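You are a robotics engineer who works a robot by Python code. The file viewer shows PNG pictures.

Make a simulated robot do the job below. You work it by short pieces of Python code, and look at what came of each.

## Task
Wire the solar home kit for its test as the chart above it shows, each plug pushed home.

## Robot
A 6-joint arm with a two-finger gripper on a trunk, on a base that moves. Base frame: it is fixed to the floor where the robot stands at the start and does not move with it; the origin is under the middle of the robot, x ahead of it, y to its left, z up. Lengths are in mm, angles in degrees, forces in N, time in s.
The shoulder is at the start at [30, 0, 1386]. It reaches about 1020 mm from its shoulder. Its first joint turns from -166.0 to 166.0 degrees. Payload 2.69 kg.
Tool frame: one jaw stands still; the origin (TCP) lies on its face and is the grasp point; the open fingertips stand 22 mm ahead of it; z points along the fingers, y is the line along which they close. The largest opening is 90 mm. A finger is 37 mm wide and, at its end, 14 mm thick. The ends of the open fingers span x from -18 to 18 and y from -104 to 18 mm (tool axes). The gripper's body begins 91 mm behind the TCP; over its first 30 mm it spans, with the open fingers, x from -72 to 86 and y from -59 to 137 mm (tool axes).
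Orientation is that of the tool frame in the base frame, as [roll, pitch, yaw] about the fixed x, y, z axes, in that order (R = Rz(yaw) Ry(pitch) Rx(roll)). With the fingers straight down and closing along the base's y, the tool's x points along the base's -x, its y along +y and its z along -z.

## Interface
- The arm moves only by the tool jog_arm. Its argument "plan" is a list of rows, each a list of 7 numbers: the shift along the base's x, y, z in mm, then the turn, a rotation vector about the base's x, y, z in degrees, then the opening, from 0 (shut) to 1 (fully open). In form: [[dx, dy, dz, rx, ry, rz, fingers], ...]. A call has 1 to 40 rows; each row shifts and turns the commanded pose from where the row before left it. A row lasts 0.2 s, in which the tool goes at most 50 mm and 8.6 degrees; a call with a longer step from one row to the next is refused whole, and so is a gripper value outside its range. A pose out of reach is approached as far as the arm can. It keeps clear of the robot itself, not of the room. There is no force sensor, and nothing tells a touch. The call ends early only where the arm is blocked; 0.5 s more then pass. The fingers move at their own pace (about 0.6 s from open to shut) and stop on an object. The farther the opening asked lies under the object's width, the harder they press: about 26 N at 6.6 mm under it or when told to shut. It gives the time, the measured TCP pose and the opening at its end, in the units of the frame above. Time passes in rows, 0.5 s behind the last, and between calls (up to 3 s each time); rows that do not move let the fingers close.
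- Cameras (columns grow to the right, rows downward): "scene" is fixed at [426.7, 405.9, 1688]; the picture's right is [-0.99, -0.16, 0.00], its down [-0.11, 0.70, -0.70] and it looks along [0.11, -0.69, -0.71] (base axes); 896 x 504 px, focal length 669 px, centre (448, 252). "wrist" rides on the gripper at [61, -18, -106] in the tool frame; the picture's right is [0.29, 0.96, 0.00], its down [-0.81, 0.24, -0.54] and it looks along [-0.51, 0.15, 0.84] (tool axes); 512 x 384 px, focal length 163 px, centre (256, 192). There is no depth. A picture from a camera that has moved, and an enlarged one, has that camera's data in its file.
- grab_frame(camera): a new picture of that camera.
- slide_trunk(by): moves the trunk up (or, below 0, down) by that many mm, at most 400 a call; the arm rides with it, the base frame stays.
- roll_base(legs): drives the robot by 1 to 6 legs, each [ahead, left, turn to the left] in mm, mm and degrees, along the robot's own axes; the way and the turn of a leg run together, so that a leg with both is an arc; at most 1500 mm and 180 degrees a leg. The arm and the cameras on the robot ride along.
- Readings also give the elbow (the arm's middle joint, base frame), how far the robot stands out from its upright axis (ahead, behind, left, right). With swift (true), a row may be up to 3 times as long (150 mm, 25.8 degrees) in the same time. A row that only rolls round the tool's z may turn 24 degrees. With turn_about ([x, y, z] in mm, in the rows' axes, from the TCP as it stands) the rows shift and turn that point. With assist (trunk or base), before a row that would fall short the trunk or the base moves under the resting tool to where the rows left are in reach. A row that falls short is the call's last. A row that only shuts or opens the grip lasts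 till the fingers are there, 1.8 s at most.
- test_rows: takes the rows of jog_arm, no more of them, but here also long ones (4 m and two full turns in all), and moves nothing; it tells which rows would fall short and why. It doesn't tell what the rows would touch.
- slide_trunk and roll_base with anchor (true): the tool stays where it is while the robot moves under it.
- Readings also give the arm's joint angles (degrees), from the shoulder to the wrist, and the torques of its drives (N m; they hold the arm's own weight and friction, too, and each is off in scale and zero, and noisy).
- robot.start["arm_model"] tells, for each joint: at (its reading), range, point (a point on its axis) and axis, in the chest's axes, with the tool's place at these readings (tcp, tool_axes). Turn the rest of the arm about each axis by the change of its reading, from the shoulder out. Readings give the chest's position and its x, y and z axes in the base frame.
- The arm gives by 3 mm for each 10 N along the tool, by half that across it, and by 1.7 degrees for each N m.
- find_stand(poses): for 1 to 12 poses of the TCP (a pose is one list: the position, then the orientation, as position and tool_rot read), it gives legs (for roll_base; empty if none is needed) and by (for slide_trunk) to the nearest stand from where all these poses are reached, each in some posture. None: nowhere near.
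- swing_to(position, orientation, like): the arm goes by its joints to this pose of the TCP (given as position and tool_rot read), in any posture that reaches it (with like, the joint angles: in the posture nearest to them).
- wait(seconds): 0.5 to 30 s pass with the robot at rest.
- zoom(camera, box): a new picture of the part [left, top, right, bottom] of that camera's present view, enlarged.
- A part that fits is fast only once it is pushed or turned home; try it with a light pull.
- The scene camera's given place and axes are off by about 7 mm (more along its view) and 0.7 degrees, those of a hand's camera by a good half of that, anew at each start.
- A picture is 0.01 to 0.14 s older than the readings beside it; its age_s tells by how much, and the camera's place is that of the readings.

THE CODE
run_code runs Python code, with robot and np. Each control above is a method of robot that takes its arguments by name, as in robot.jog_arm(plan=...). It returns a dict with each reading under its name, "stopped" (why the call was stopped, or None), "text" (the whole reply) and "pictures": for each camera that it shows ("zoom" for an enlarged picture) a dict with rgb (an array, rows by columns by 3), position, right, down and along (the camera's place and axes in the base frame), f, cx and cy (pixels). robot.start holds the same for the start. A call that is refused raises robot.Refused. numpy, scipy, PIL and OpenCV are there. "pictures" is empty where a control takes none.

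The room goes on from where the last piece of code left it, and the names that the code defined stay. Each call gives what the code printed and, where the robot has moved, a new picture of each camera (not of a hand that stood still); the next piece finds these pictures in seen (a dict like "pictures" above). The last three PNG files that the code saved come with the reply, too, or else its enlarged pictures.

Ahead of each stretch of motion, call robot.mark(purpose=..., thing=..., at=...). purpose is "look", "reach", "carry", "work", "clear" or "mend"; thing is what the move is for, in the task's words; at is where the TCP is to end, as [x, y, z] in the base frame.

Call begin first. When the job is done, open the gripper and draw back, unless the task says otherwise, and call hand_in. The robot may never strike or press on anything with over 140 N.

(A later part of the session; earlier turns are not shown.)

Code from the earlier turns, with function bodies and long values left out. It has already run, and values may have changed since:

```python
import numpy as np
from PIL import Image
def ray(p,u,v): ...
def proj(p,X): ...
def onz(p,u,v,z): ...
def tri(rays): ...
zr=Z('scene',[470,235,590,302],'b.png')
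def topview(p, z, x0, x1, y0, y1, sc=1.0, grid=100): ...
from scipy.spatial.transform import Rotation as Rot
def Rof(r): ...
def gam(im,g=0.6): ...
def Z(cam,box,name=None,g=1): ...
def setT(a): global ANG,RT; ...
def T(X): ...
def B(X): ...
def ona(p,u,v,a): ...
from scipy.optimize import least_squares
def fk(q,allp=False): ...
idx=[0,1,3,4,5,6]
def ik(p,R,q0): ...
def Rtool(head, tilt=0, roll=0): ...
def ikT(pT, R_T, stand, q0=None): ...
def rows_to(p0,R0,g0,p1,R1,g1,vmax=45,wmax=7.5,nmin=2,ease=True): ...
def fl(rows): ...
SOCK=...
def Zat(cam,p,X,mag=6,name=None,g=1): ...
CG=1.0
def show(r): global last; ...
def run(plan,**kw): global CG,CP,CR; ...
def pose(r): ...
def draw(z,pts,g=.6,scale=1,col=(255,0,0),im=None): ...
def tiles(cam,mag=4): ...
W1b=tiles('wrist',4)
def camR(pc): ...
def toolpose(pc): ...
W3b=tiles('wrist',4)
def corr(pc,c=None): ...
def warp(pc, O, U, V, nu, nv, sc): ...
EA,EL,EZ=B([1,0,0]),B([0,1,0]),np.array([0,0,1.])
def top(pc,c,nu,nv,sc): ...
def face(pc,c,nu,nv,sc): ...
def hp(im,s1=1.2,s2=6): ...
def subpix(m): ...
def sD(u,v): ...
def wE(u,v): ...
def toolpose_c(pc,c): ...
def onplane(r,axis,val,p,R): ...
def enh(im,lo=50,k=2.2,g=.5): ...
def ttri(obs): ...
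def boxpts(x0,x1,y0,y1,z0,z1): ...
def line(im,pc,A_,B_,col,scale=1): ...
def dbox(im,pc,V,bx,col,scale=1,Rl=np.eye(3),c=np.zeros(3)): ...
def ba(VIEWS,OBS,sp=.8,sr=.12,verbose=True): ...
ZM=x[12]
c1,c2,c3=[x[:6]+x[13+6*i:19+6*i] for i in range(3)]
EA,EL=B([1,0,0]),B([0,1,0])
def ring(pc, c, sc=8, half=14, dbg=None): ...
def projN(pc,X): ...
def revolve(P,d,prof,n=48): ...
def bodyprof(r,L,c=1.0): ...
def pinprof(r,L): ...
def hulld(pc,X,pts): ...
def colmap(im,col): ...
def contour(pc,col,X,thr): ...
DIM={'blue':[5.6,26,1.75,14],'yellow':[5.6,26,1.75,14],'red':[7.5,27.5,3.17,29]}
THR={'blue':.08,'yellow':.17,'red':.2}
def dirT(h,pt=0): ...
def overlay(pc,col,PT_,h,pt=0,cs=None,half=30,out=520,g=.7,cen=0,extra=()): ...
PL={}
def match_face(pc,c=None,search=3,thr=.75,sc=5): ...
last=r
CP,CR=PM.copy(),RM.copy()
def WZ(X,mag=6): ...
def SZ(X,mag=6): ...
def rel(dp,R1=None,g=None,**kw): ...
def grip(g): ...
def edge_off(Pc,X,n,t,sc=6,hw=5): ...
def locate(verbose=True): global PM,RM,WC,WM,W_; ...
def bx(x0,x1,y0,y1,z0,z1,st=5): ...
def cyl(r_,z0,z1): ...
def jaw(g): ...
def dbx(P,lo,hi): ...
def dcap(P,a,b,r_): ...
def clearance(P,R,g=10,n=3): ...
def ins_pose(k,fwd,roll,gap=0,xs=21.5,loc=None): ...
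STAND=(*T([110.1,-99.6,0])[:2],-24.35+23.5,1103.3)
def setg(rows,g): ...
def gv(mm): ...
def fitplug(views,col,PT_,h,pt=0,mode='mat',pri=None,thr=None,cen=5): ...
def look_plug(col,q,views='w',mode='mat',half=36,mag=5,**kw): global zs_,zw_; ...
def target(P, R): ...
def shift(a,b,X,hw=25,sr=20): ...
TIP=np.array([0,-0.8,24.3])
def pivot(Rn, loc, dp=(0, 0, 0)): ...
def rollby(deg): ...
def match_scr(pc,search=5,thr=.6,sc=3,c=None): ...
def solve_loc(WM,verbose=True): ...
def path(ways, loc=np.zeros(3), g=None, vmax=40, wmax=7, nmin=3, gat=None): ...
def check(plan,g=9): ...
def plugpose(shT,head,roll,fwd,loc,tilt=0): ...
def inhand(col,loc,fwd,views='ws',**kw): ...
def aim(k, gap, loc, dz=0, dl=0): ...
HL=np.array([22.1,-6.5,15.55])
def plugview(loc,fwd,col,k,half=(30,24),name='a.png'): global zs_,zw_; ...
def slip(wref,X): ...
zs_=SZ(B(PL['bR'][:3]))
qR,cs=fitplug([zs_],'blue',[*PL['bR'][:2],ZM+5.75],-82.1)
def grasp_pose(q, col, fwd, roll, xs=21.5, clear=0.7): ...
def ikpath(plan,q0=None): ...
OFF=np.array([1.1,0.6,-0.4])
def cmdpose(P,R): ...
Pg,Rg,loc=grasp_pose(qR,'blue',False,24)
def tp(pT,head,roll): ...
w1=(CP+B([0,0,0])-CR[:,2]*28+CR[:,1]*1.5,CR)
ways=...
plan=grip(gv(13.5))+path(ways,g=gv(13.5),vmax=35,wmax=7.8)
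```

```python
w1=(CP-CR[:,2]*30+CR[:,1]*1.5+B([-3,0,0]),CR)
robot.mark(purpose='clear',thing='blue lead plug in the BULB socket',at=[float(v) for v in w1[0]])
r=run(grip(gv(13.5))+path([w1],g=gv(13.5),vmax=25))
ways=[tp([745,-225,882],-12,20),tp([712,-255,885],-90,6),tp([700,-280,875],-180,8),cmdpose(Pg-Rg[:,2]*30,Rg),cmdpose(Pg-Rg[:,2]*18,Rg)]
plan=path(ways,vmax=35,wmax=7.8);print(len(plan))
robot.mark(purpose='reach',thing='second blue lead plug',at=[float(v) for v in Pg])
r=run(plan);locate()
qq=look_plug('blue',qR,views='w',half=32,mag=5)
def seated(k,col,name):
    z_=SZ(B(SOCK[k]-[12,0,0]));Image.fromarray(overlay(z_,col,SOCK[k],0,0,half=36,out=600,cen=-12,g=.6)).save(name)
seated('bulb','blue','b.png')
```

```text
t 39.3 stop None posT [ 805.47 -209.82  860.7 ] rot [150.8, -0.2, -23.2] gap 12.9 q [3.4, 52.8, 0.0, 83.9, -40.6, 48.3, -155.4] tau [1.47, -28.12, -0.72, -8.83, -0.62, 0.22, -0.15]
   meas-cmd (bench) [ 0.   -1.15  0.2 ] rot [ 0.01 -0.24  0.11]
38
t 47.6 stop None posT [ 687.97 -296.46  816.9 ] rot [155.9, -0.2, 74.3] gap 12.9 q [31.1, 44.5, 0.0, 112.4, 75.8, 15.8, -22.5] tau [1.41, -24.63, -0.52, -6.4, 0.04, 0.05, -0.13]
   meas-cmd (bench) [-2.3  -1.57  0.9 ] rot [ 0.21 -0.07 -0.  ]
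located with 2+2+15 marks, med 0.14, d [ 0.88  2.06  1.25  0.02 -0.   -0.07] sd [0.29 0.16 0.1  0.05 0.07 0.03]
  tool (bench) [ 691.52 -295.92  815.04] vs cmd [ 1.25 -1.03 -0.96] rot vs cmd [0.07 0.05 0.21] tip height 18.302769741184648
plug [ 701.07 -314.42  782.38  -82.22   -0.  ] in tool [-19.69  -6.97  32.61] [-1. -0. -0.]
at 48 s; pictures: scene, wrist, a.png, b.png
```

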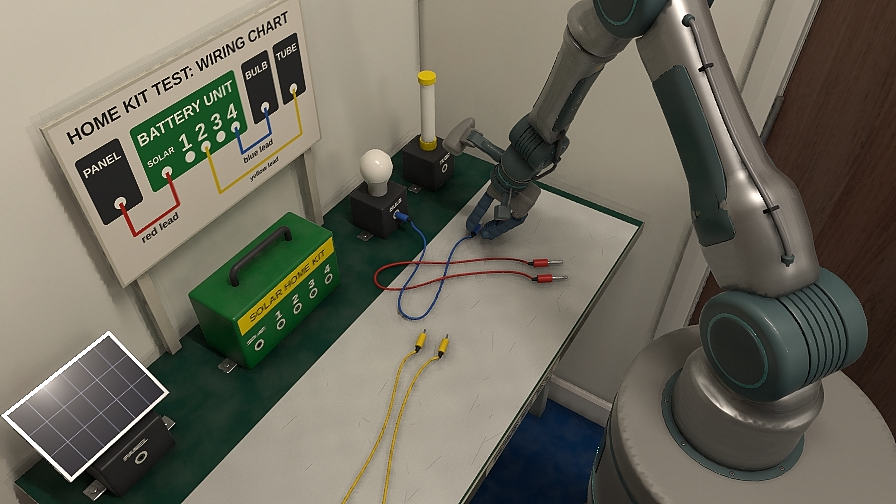

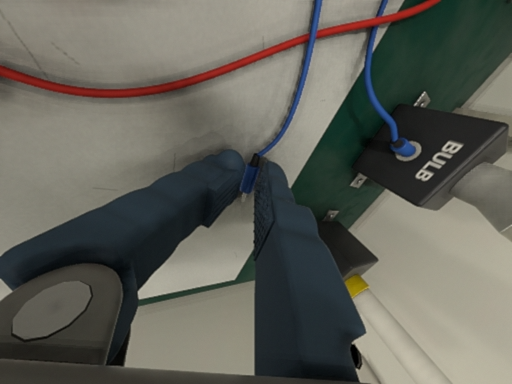

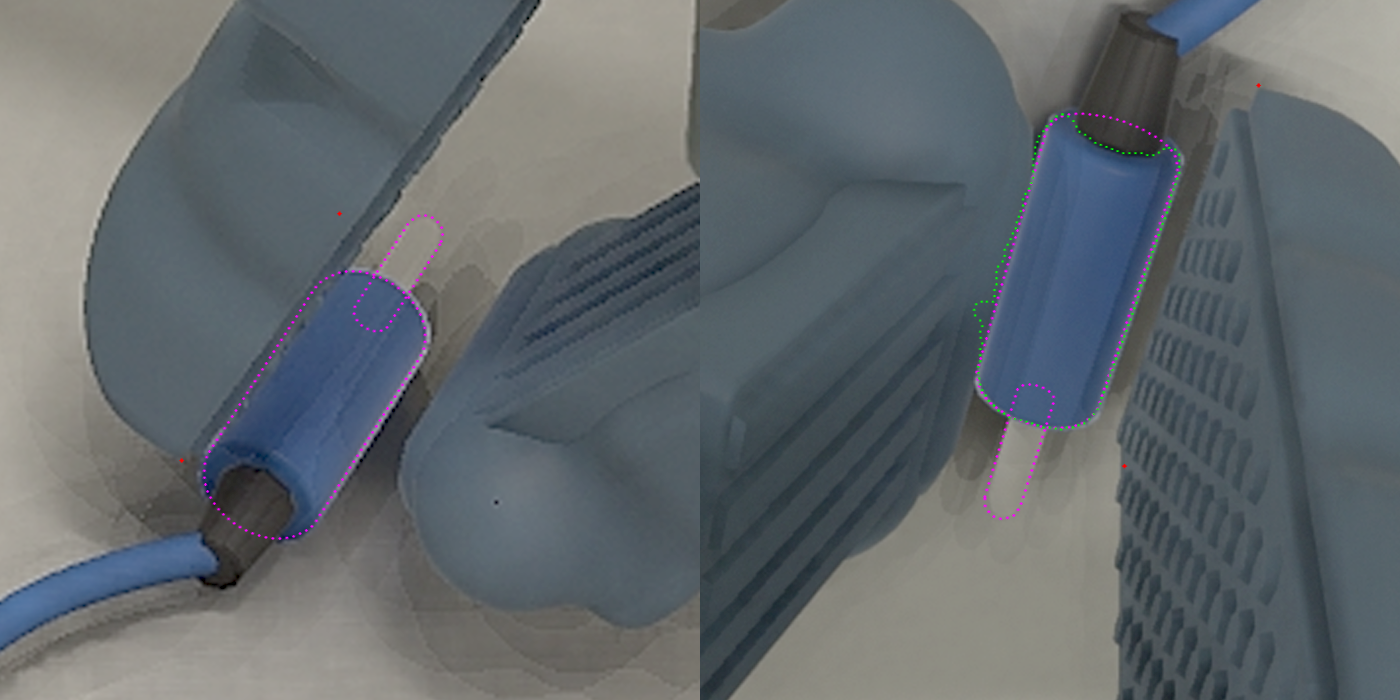

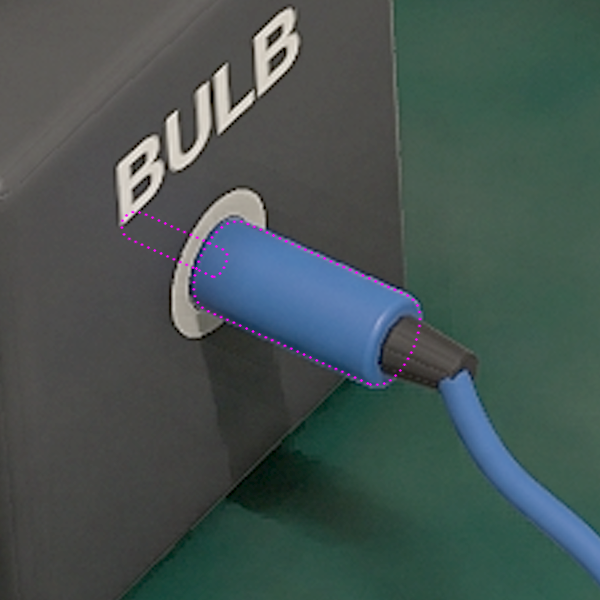

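```python
def descend_grip(q,col,fwd,roll,g_open,g_near,g_hold,xs=21.5,clear=.5,pre=2.6,early=3.0):
    Pg,Rg,loc=grasp_pose(q,col,fwd,roll,xs,clear)
    Pc_,Rc_=target(Pg,Rg)
    Pb=Pc_+Rg[:,2]*early/Rg[2,2]
    plan=setg(rows_to(CP,CR,0,Pb,Rc_,0,nmin=3),gv(g_open))
    d=Pc_-Pb
    plan+=[[*(d*.3),0,0,0,gv(g_near)],[*(d*.7),0,0,0,gv(g_near)],[0,0,-pre*.6,0,0,0,gv(g_near)],[0,0,-pre*.4,0,0,0,gv(g_near)]]+grip(gv(g_near))*2+grip(gv(g_hold))
    return plan
r=run(descend_grip(qq,'blue',False,24,13.5,9.2,5.8));locate()
print('fixed tip height',(PM+RM@TIP)[2]-ZM,'plug in tool if unmoved',RM.T@(B(qq[:3])-PM))
Pgrip,Rgrip=PM,RM
if 7.9<r['finger_gap']<9.5:
    robot.mark(purpose='carry',thing='second blue lead plug to socket 4',at=[float(v) for v in ins_pose('4',0,9)[0]])
    r=run(rel([0,0,14],nmin=5));locate()
HL=np.array([-21.5,-6.5,15.6]);plugview(HL,0,'blue','4',half=(30,26))
```

```text
t 50.5 stop None posT [ 694.49 -292.64  799.7 ] rot [155.9, -0.1, 73.9] gap 8.1 q [30.2, 46.8, 0.0, 111.3, 80.9, 14.8, -26.4] tau [1.39, -21.66, -0.27, -5.85, -0.02, 0.05, -0.12]
   meas-cmd (bench) [-2.66 -0.59  2.18] rot [ 0.18 -0.04 -0.18]
located with 1+1+13 marks, med 0.11, d [ 0.72  1.44  1.17 -0.1  -0.15 -0.09] sd [0.28 0.46 0.16 0.12 0.07 0.06]
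  tool (bench) [ 697.86 -292.75  798.86] vs cmd [ 0.71 -0.7   1.34] rot vs cmd [-0.11  0.13 -0.17] tip height 2.1122662103039147
fixed tip height -0.314629916585659 plug in tool if unmoved [-21.85  -6.35  15.27]
t 51.9 stop None posT [ 696.19 -292.78  813.  ] rot [156.0, -0.1, 73.8] gap 8.1 q [30.2, 45.3, 0.0, 111.5, 75.4, 15.2, -20.9] tau [1.53, -24.99, -0.47, -6.35, 0.07, 0.07, -0.06]
   meas-cmd (bench) [-0.97 -0.73  1.48] rot [ 0.17  0.06 -0.28]
located with 2+2+15 marks, med 0.23, d [ 0.57  0.66  3.27 -0.03  0.02 -0.1 ] sd [0.28 0.15 0.09 0.04 0.07 0.03]
  tool (bench) [ 699.15 -292.81  811.19] vs cmd [ 2.   -0.76 -0.33] rot vs cmd [ 0.02  0.25 -0.04] tip height 14.422292930450567
shoulder vs socket [-130.18 -291.77  -22.47] head,pitch [-82.46   0.02]
at 52 s; pictures: scene, wrist, a.png
```

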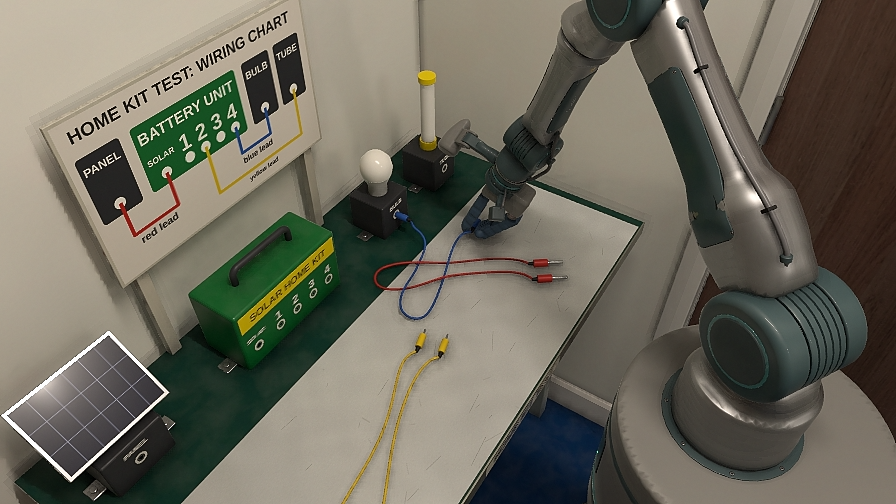

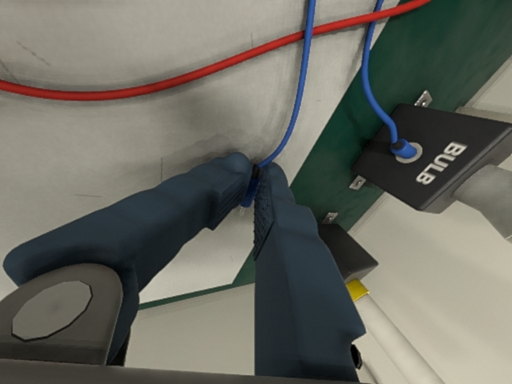

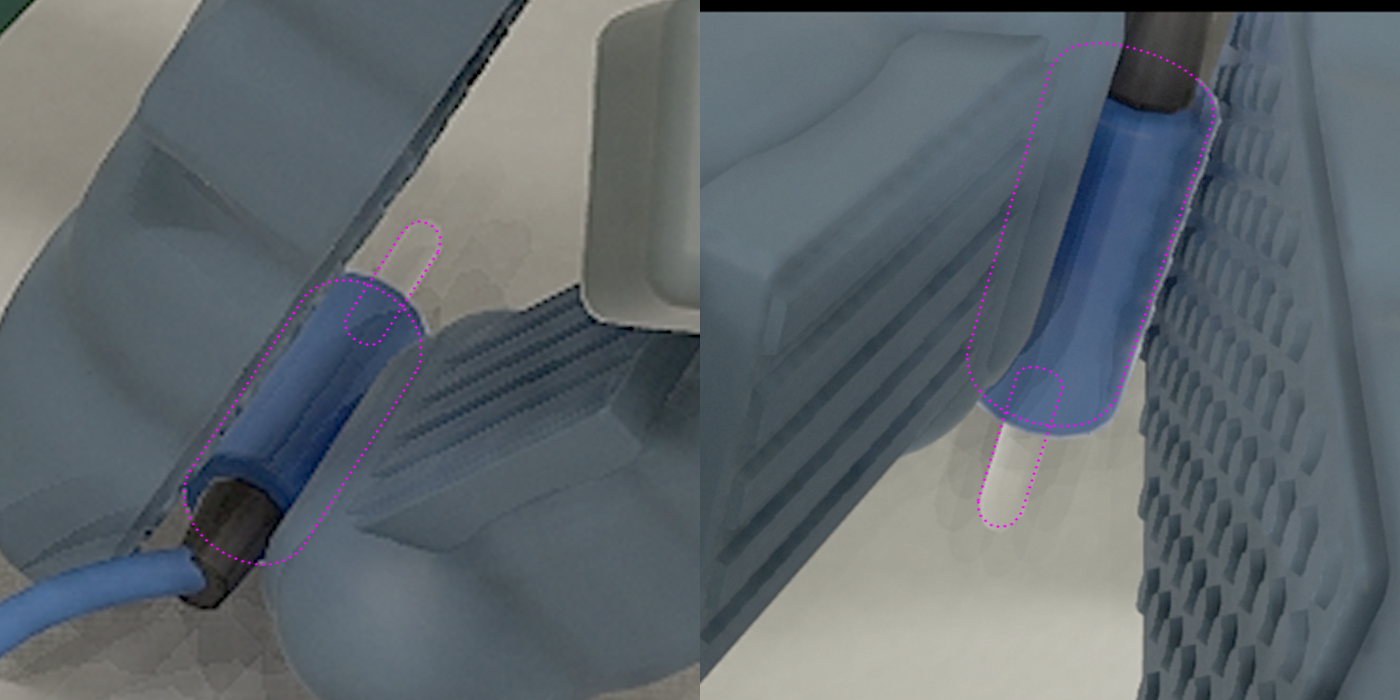

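```python
HL=np.array([-22.1,-6.4,15.6]);OFF=np.array([1.2,0.3,-0.5])
pre=SOCK['4']-[14+14,0,0]
ways=[plugpose([708,-295,ZM+45],-72,23,0,HL),plugpose([745,-170,ZM+58],-30,15,0,HL),plugpose([785,-40,ZM+46],-3,10,0,HL),plugpose(pre,0,9,0,HL)]
ways=[cmdpose(*w) for w in ways]
plan=path(ways,HL,vmax=28,wmax=6);check(plan);o=ikpath(plan)
r=run(plan);locate();plugview(HL,0,'blue','4',half=(40,36))
```

```text
17 rows; clearance [81.4, 79.3, 68.9, 55.6, 48.9, 52.0, 63.1, 72.1, 78.5, 59.9, 53.4, 51.9, 49.6, 41.2, 26.5, 14.0, 9.4] (9.4, 'block', 'battery')
every row is in reach
min [  0.  43.  89.  14.  16. -19.   0.] max [ 30.  51. 111.  72.  41.  -9.   0.] step [3. 2. 3. 7. 3. 4. 0.] end [  0.  51.  89.  14.  41. -12.   0.]
t 55.7 stop None posT [779.59 -19.13 834.6 ] rot [170.9, -0.2, 156.1] gap 8.1 q [0.1, 50.1, 0.0, 89.9, 14.0, 40.9, -11.4] tau [0.62, -27.21, -0.61, -8.46, 0.16, -0.18, -0.09]
   meas-cmd (bench) [-1.61 -0.4   0.93] rot [ 0.1  0.2 -0.4]
located with 1+6+21 marks, med 0.07, d [0.13 2.9  1.36 0.14 0.06 0.02] sd [0.23 0.25 0.2  0.08 0.07 0.03]
  tool (bench) [782.76 -16.76 833.43] vs cmd [ 1.57  1.96 -0.25] rot vs cmd [-0.06  0.3   0.11] tip height 35.06012730589373
shoulder vs socket [-27.71   1.69   0.14] head,pitch [ 0.11 -0.3 ]
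at 56 s; pictures: scene, wrist, a.png
```

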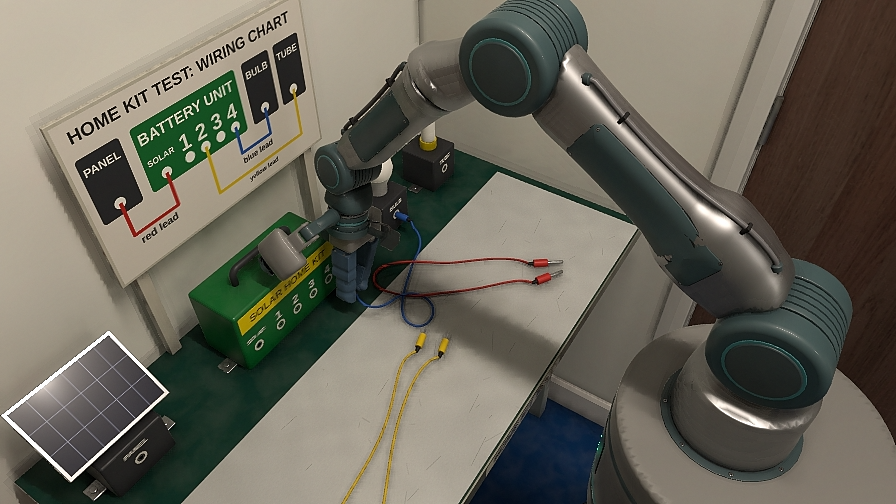

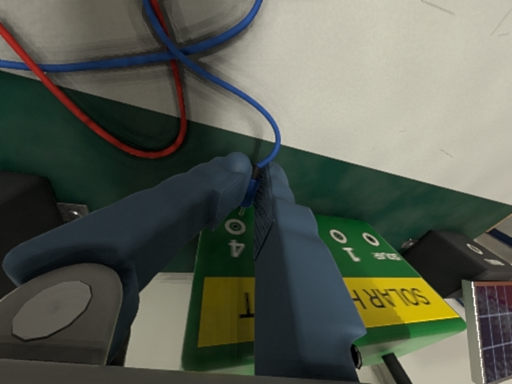

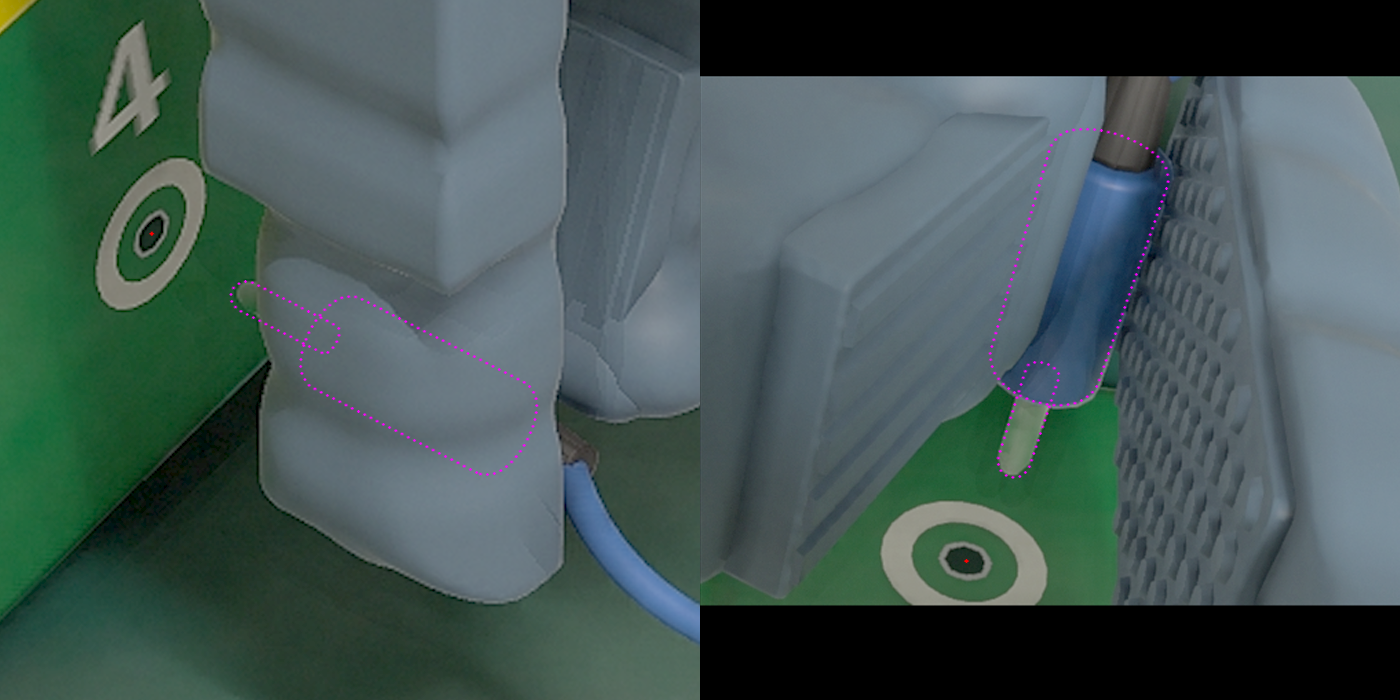

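```python
def lineup(k,gap,loc,fwd,pitch=0,head=0,dz=0,dl=0,dq=(0,0)):
    q0=inhand(None,loc,fwd)
    dR=Rot.from_rotvec(EZ*(head-q0[3]-dq[0])-EL*(pitch-q0[4]-dq[1]),degrees=True).as_matrix()
    return pivot(dR@CR,loc,aim(k,gap,loc,dz,dl))
Pn,Rn=lineup('4',15.3,HL,0,pitch=.1)
robot.mark(purpose='work',thing='second blue lead plug into socket 4',at=[float(v) for v in PM+aim('4',0,HL)])
r=run(rows_to(CP,CR,CG,Pn,Rn,CG,nmin=4));locate();plugview(HL,0,'blue','4',half=(24,20))
```

```text
t 58.0 stop None posT [792.27 -20.7  835.  ] rot [171.0, 0.4, 156.0] gap 8.1 q [0.2, 51.2, 0.0, 87.4, 13.6, 41.7, -10.9] tau [1.77, -28.95, -0.42, -8.95, 0.02, -0.12, -0.18]
   meas-cmd (bench) [-1.24 -0.33  1.63] rot [-0.    0.   -0.39]
located with 1+7+20 marks, med 0.09, d [-0.19  2.7   2.07  0.16 -0.04  0.02] sd [0.19 0.22 0.2  0.07 0.06 0.03]
  tool (bench) [795.48 -19.66 833.02] vs cmd [ 1.98  0.71 -0.36] rot vs cmd [-0.15  0.09 -0.27] tip height 34.64790854607713
shoulder vs socket [-14.85  -1.43  -0.02] head,pitch [-0.38  0.31]
at 58 s; pictures: scene, wrist, a.png
```

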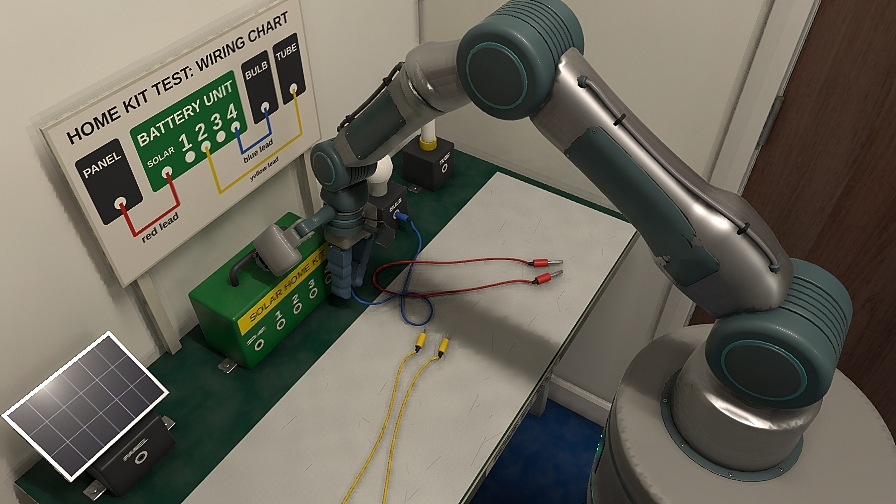

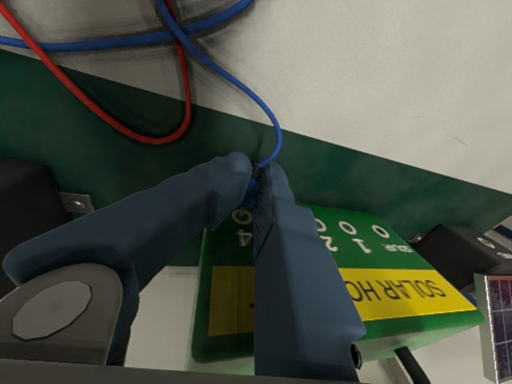

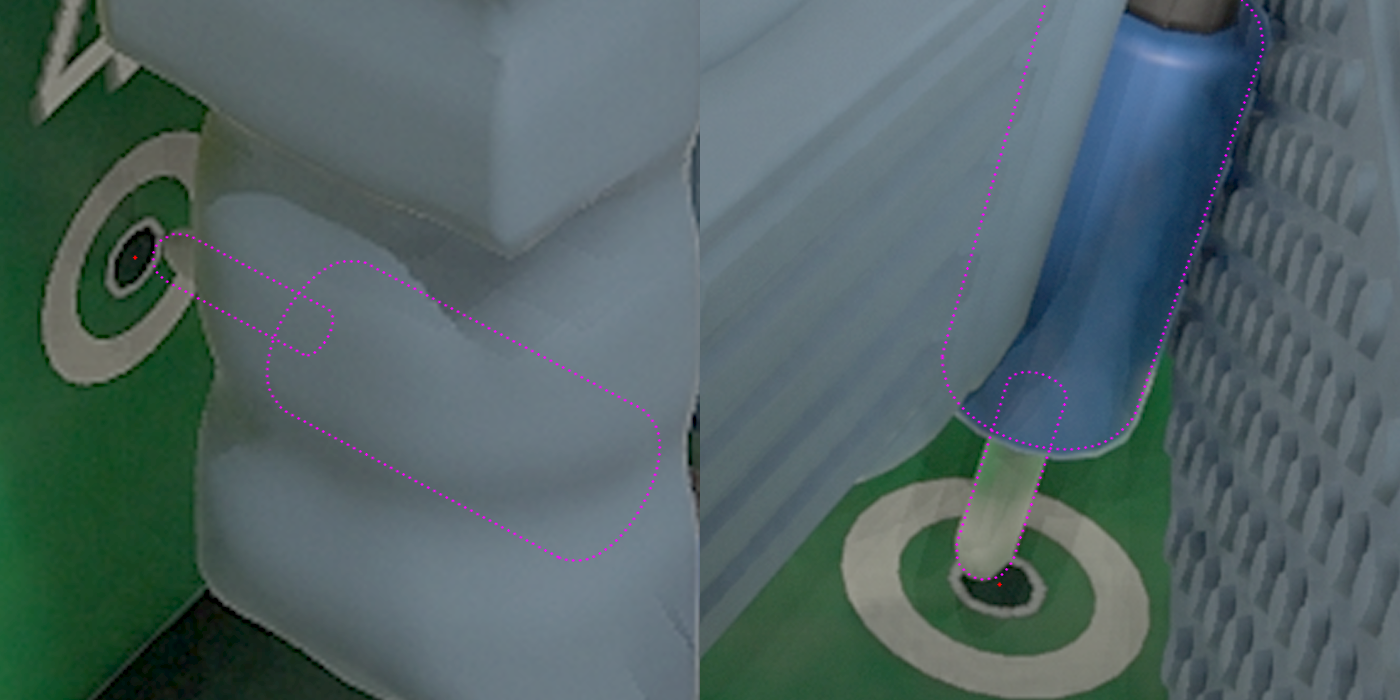

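```python
r=run([[*B([0,1.2,-0.1]),0,0,0,CG],[*B([.6,0,0]),0,0,0,CG],[*B([.9,0,0]),0,0,0,CG]]);locate();plugview(HL,0,'blue','4',half=(24,20))
```

```text
t 59.2 stop None posT [793.91 -19.22 834.7 ] rot [171.0, 0.4, 156.0] gap 8.1 q [0.2, 51.3, 0.0, 87.1, 13.5, 41.9, -10.7] tau [1.35, -27.75, -0.23, -8.84, 0.12, -0.07, -0.08]
   meas-cmd (bench) [-1.09 -0.05  1.43] rot [-0.    0.   -0.39]
located with 1+7+20 marks, med 0.18, d [1.16 2.27 2.22 0.2  0.14 0.03] sd [0.2  0.23 0.21 0.07 0.07 0.03]
  tool (bench) [797.21 -18.85 833.49] vs cmd [2.2  0.32 0.22] rot vs cmd [-0.16  0.15 -0.25] tip height 35.11958670973809
shoulder vs socket [-13.14  -0.61   0.43] head,pitch [-0.35  0.25]
at 62 s; pictures: scene, wrist, a.png
```

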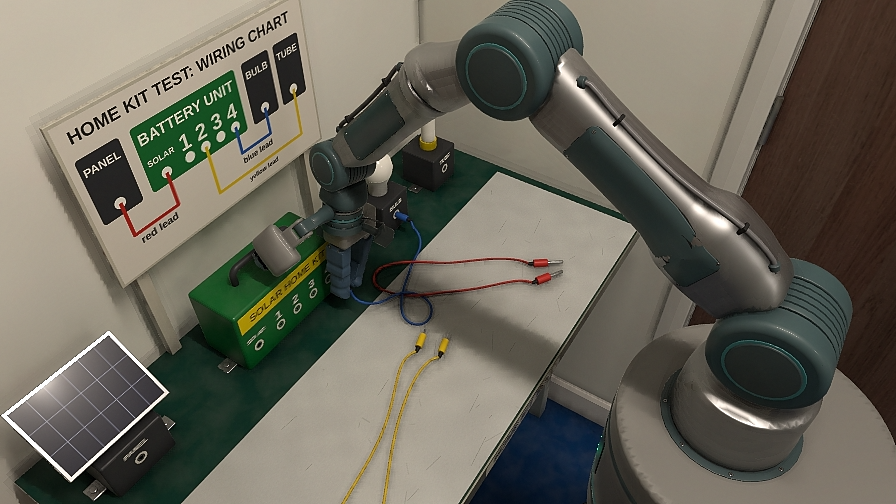

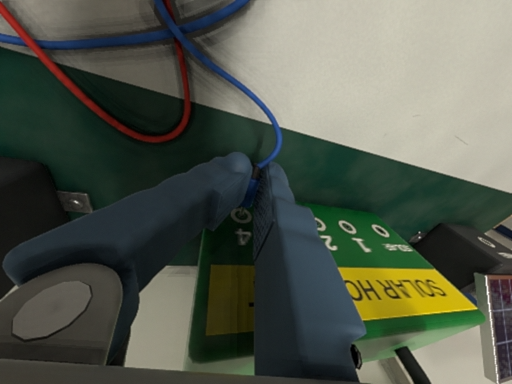

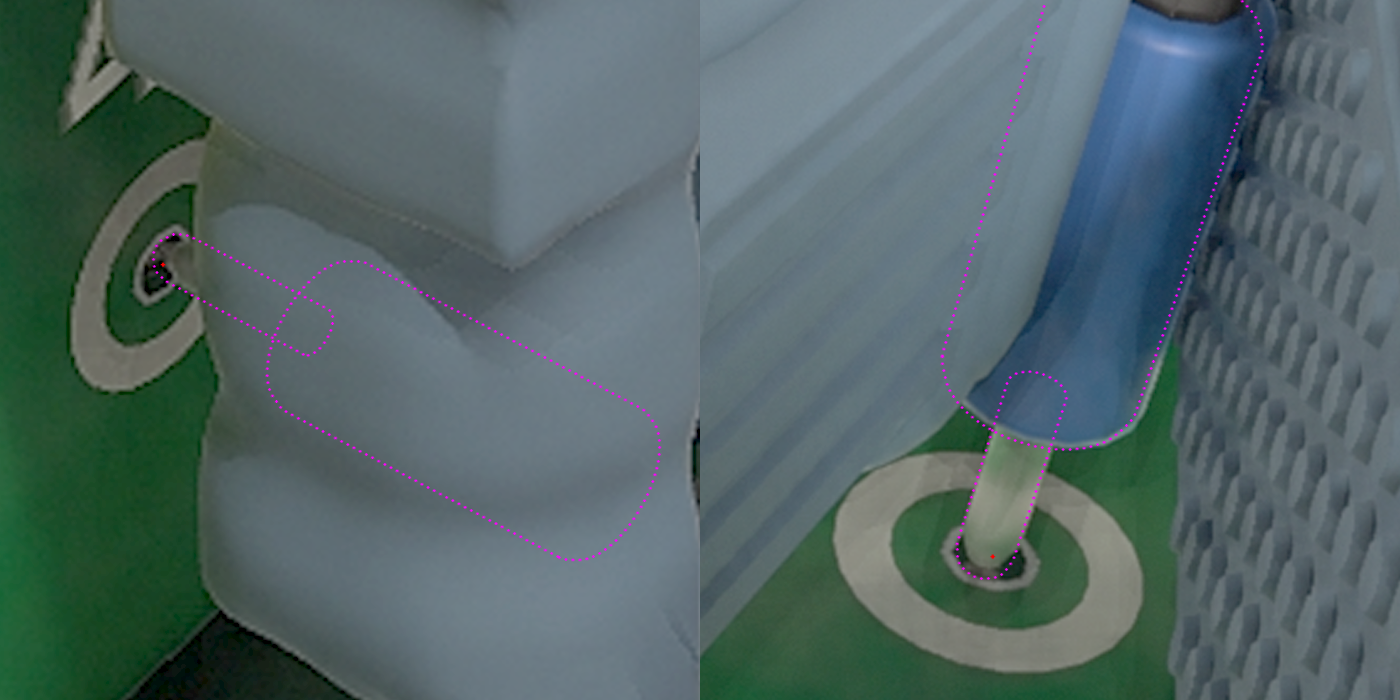

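```python
r=run(rel(B([17.8,0.3,-0.1]),nmin=7));locate();plugview(HL,0,'blue','4',half=(24,20))
```

```text
t 65.2 stop None posT [809.02 -19.85 833.7 ] rot [171.0, -0.2, 156.3] gap 8.1 q [0.1, 53.4, 0.0, 82.8, 12.9, 44.6, -9.8] tau [1.6, -30.91, -0.36, -13.59, 0.19, -2.52, -0.11]
   meas-cmd (bench) [-3.78 -0.98  0.53] rot [ 0.    0.6  -0.09]
located with 1+7+20 marks, med 0.07, d [-0.05  2.56  1.81  0.1   0.08  0.03] sd [0.18 0.22 0.2  0.07 0.06 0.03]
  tool (bench) [811.52 -18.16 832.49] vs cmd [-1.28  0.72 -0.68] rot vs cmd [-0.18  0.58 -0.16] tip height 34.12005289895444
shoulder vs socket [ 1.05  0.12 -0.74] head,pitch [-0.27 -0.18]
at 65 s; pictures: scene, wrist, a.png
```

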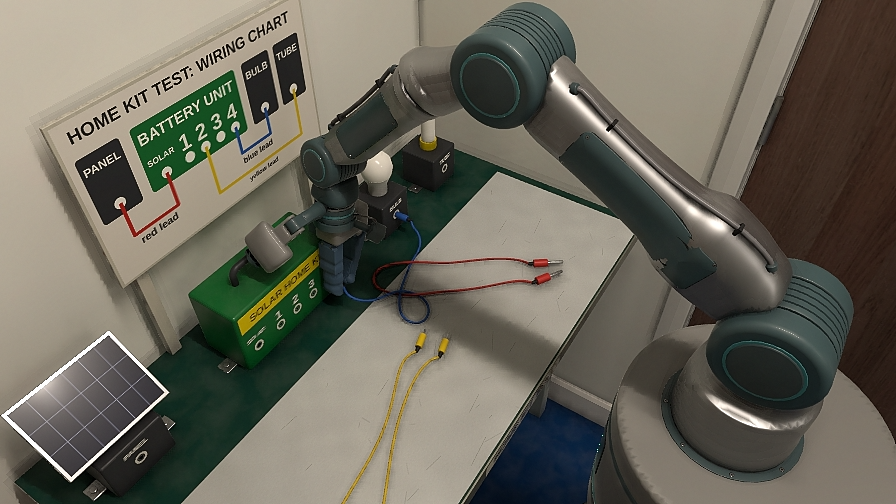

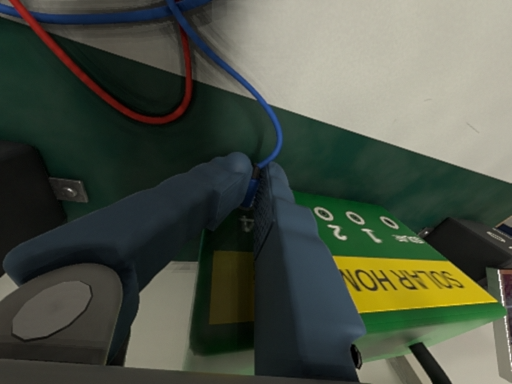

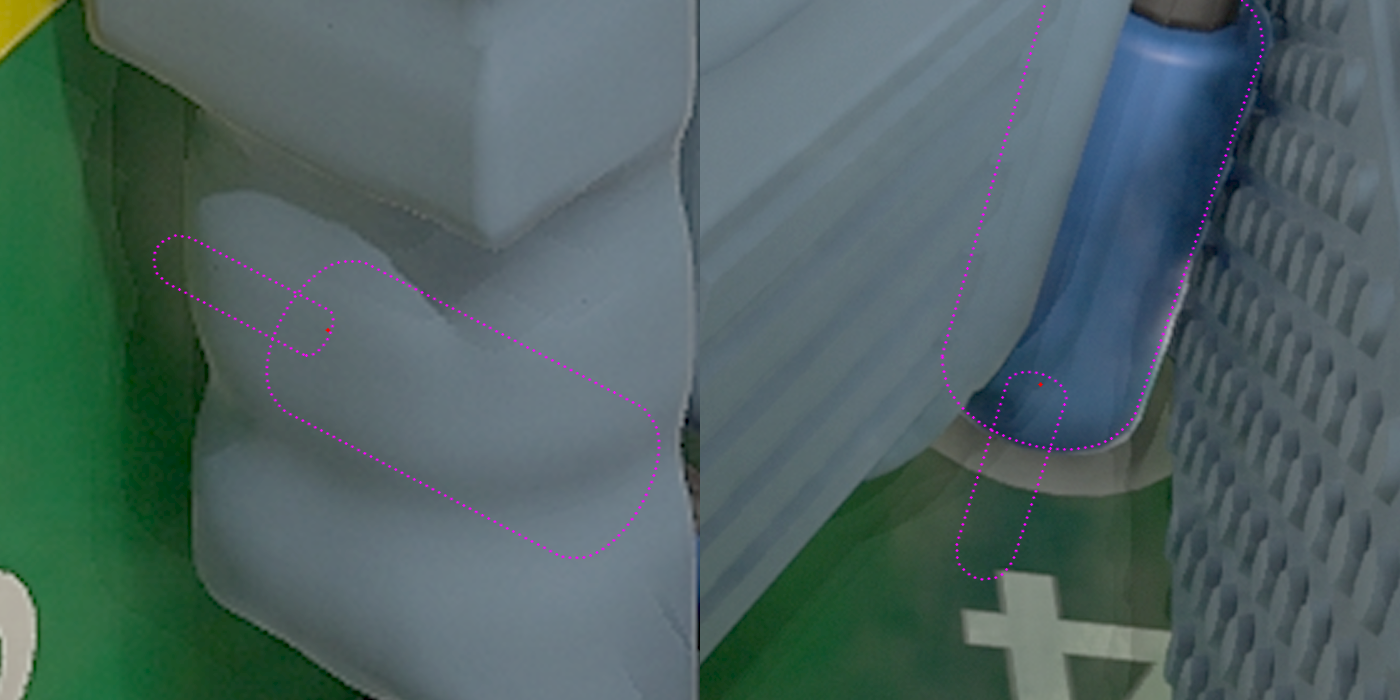

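```python
r=run(rel(B([-5.2,0,0]),nmin=3));locate();plugview(HL,0,'blue','4',half=(24,20),name='b.png')
S_=robot.grab_frame(camera='scene')['pictures']['scene']
zr2=corr(Z('scene',[470,235,590,302]))
zr0=corr(zr)
DIM['red']=[7.5,27.5,3.17,29]
def fitdims(views,col,q):
    cs=[contour(v,col,B(q[:3])-dirT(q[3])*12,THR[col]) for v in views]
    def f(p_):
        X=revolve(B(p_[:3]),dirT(p_[3],p_[4]),bodyprof(p_[5],p_[6]))
        return np.concatenate([hulld(v,X,c)/v['f']*np.linalg.norm(B(q[:3])-v['position'])/.15 for v,c in zip(views,cs)])
    p_=np.r_[q[:4],0,DIM[col][:2]]
    for fs in (5,1): p_=least_squares(f,p_,loss='cauchy',f_scale=fs).x
    return p_,cs
W1c,W3c=corr(W1b,c1),corr(W3b,c3);rows=[]
for uv in [(582,209),(614,324)]:
    p_,cs=fitdims([zr0,W3c,W1c],'red',[*T(onz(zr0,*uv,ZM+7.5)),-143]);print(p_,p_[2]-ZM)
    DIM['red'][:2]=p_[5:7]
    rows.append(np.hstack([overlay(v,'red',p_[:3],p_[3],p_[4],half=42,out=450) for v in (zr0,W3c,W1c)]))
Image.fromarray(np.vstack(rows)).save('a.png')
Image.fromarray(top(corr(tiles('scene',3)),(660,-80,ZM+3),1300,800,2)).save('c.png')
```

```text
t 65.9 stop None posT [808.88 -19.8  833.5 ] rot [171.0, 0.3, 156.0] gap 8.1 q [0.1, 52.9, 0.0, 83.6, 13.1, 43.8, -10.1] tau [1.76, -28.98, -0.29, -7.92, 0.08, 0.38, -0.05]
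   meas-cmd (bench) [ 1.28 -0.93  0.33] rot [ 0.    0.1  -0.39]
located with 1+7+20 marks, med 0.07, d [0.64 1.94 2.58 0.21 0.07 0.03] sd [0.18 0.23 0.2  0.07 0.06 0.03]
  tool (bench) [811.44 -18.14 832.3 ] vs cmd [ 3.84  0.73 -0.87] rot vs cmd [-0.16  0.18 -0.18] tip height 33.92928367423929
shoulder vs socket [ 1.09  0.13 -0.77] head,pitch [-0.29  0.23]
[ 541.62 -295.22  784.15 -142.75    0.42    7.25   25.69] 7.511588772723599
[ 517.71 -264.49  784.03 -142.41    0.45    7.31   25.16] 7.399649803565126
at 66 s; pictures: scene, wrist, b.png, a.png, c.png
```

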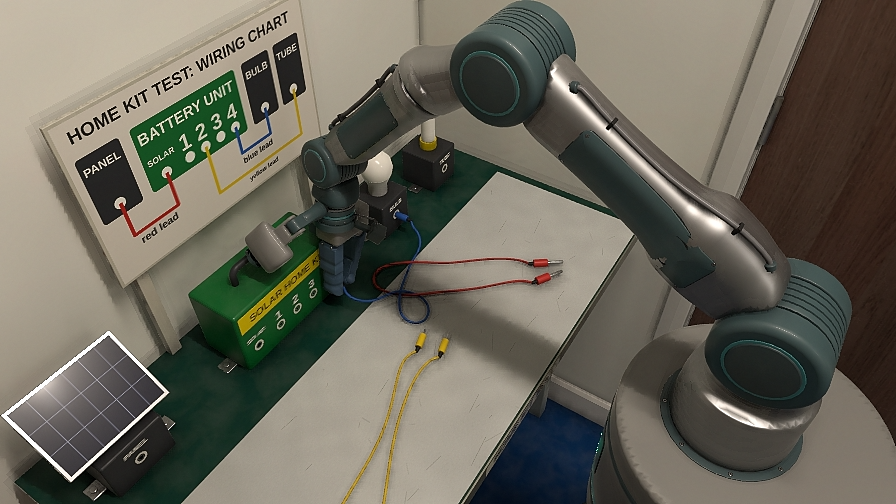

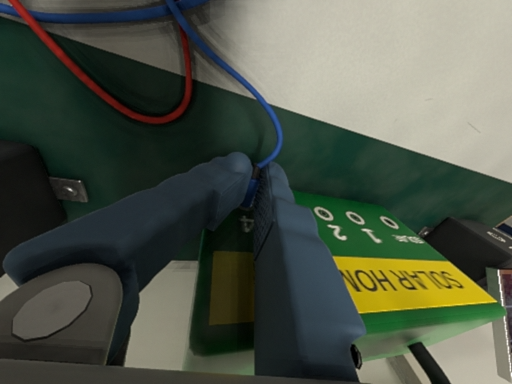

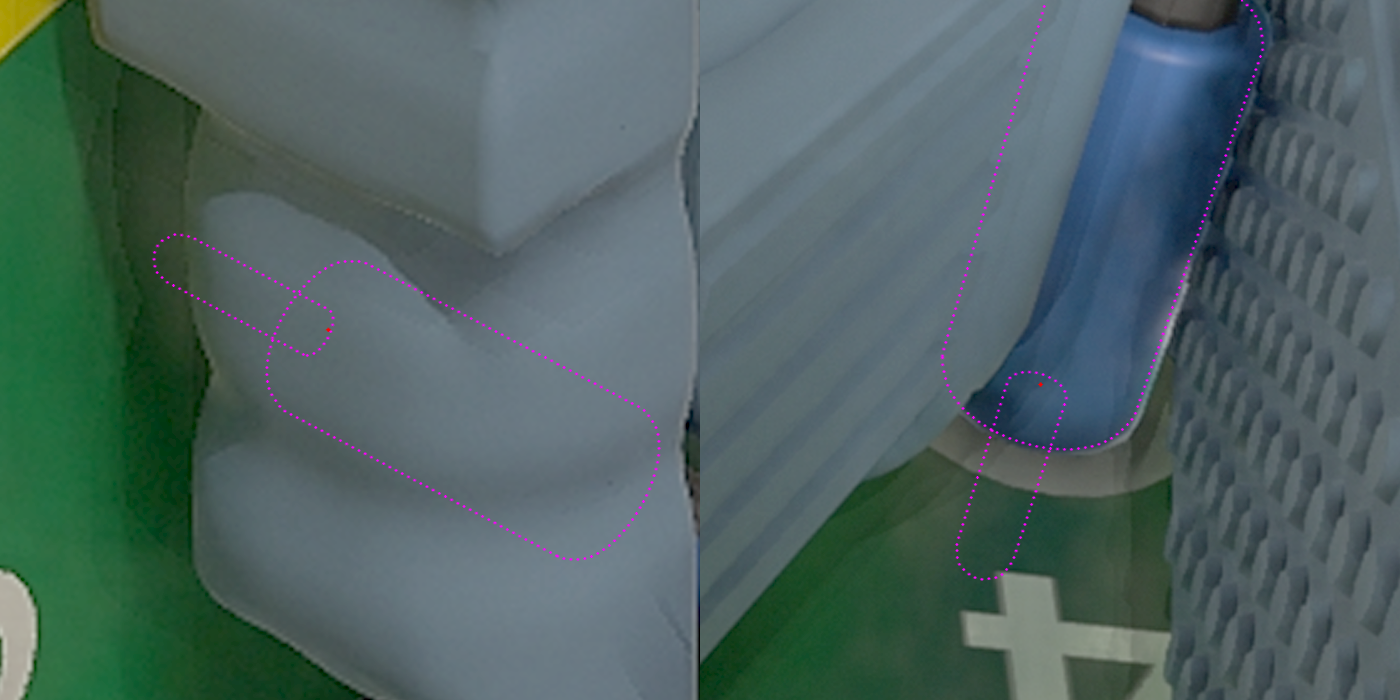

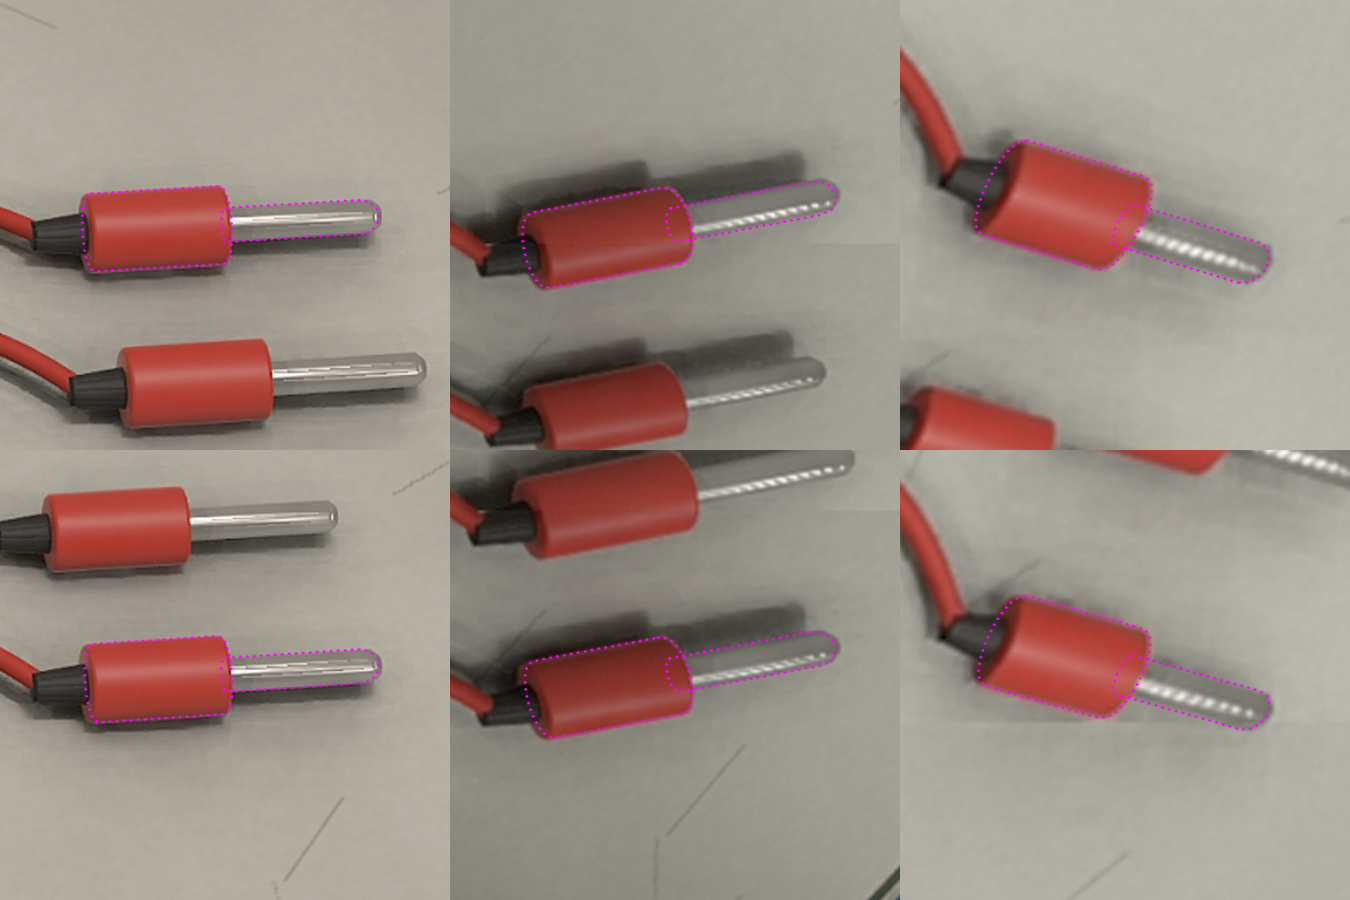

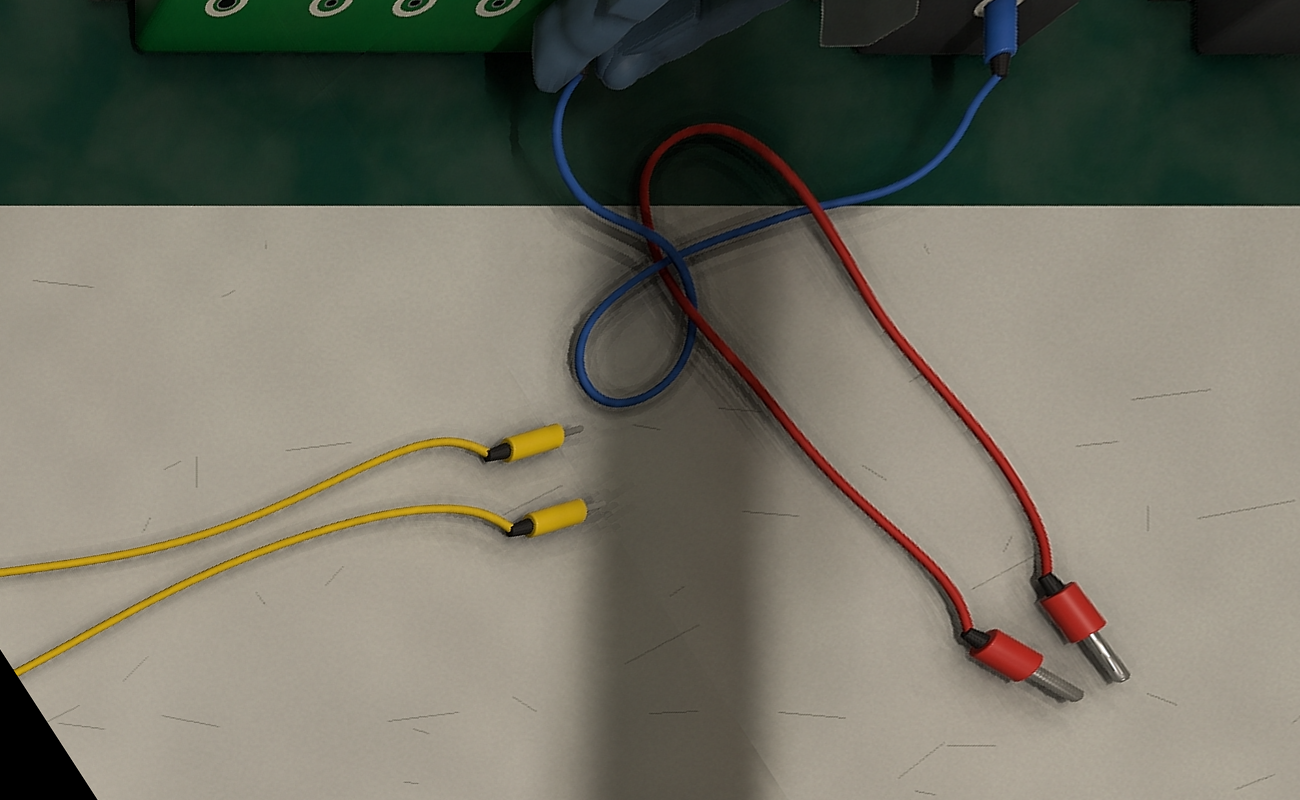

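```python
DIM['red']=[7.3,26,3.17,29.5]
zs_=SZ(B((540,-275,ZM+7)))
qF,cF=fitplug([zs_],'red',[541.6,-295.2,ZM+7.3],-142.7,cen=12);qN,cN=fitplug([zs_],'red',[525,-270,ZM+7.3],-122,cen=12);print(qF,qN)
Image.fromarray(np.hstack([overlay(zs_,'red',q_[:3],q_[3],0,c_[0],half=50,out=600) for q_,c_ in((qF,cF),(qN,cN))])).save('a.png')
Pg,Rg,loc=grasp_pose(qF,'red',True,17.5,xs=22);print(T(Pg),loc)
OFF=np.array([1.6,-0.5,-0.6])
w1=(CP-CR[:,2]*26+CR[:,1]*1.5+B([-4,0,0]),CR)
keep=CP.copy(),CR.copy();CP,CR=w1
ways=[tp([750,-40,872],-176,7),tp([620,-215,865],-152,12),cmdpose(Pg-Rg[:,2]*34,Rg),cmdpose(Pg-Rg[:,2]*21,Rg)]
planF=path(ways,g=gv(18.5),vmax=38,wmax=7);o=ikpath(planF)
CP,CR=keep
check(grip(gv(13.5))+path([w1],g=gv(13.5),vmax=25)+planF,13)
for ro in (0,5,10):
    P,R=ins_pose('pan',1,ro,loc=np.array([22,-8,14.4]));print(ro,clearance(P,R,13,4),ikT(T(P),RT.T@R,STAND))
```

```text
[ 541.63 -295.54  783.93 -142.34    0.  ] [ 524.24 -265.69  783.93 -119.92    0.  ]
[ 556.52 -278.81  800.05] [22.   -8.8  14.12]
min [  1.  39.  86.   7.  40. -78.   0.] max [ 34.  50. 109.  13.  46. -11.   0.] step [4. 3. 6. 2. 2. 8. 0.] end [ 33.  45. 107.   8.  45. -78.   0.]
19 rows; clearance [6.7, 7.3, 8.8, 10.3, 10.9, 18.9, 37.4, 60.5, 80.5, 103.5, 125.9, 139.0, 147.9, 163.8, 167.7, 132.1, 116.9, 118.4, 120.1] (6.7, 'fixed', 'battery')
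every row is in reach
0 [(3.8, 'fixed', 'panbox'), (3.8, 'jaw', 'panbox'), (12.6, 'cam', 'panel'), (16.9, 'fixed', 'panel')] (array([ -33.76,   74.8 ,    0.  ,   37.08,    0.16,   68.07, -147.15]), np.float64(4.733420329554974e-13))
5 [(3.8, 'fixed', 'panbox'), (3.8, 'jaw', 'panbox'), (10.4, 'cam', 'panel'), (16.9, 'fixed', 'panel')] (array([ -35.13,   79.6 ,    0.  ,   27.03,   -4.1 ,   76.18, -144.65]), np.float64(4.260134077377066e-13))
10 [(3.8, 'fixed', 'panbox'), (3.8, 'jaw', 'panbox'), (7.6, 'cam', 'panel'), (16.9, 'fixed', 'panel')] (array([ -36.44,   87.11,    0.  ,   11.6 ,   -7.99,   86.61, -143.61]), np.float64(4.357147396320886))
at 66 s; pictures: scene, wrist, a.png
```

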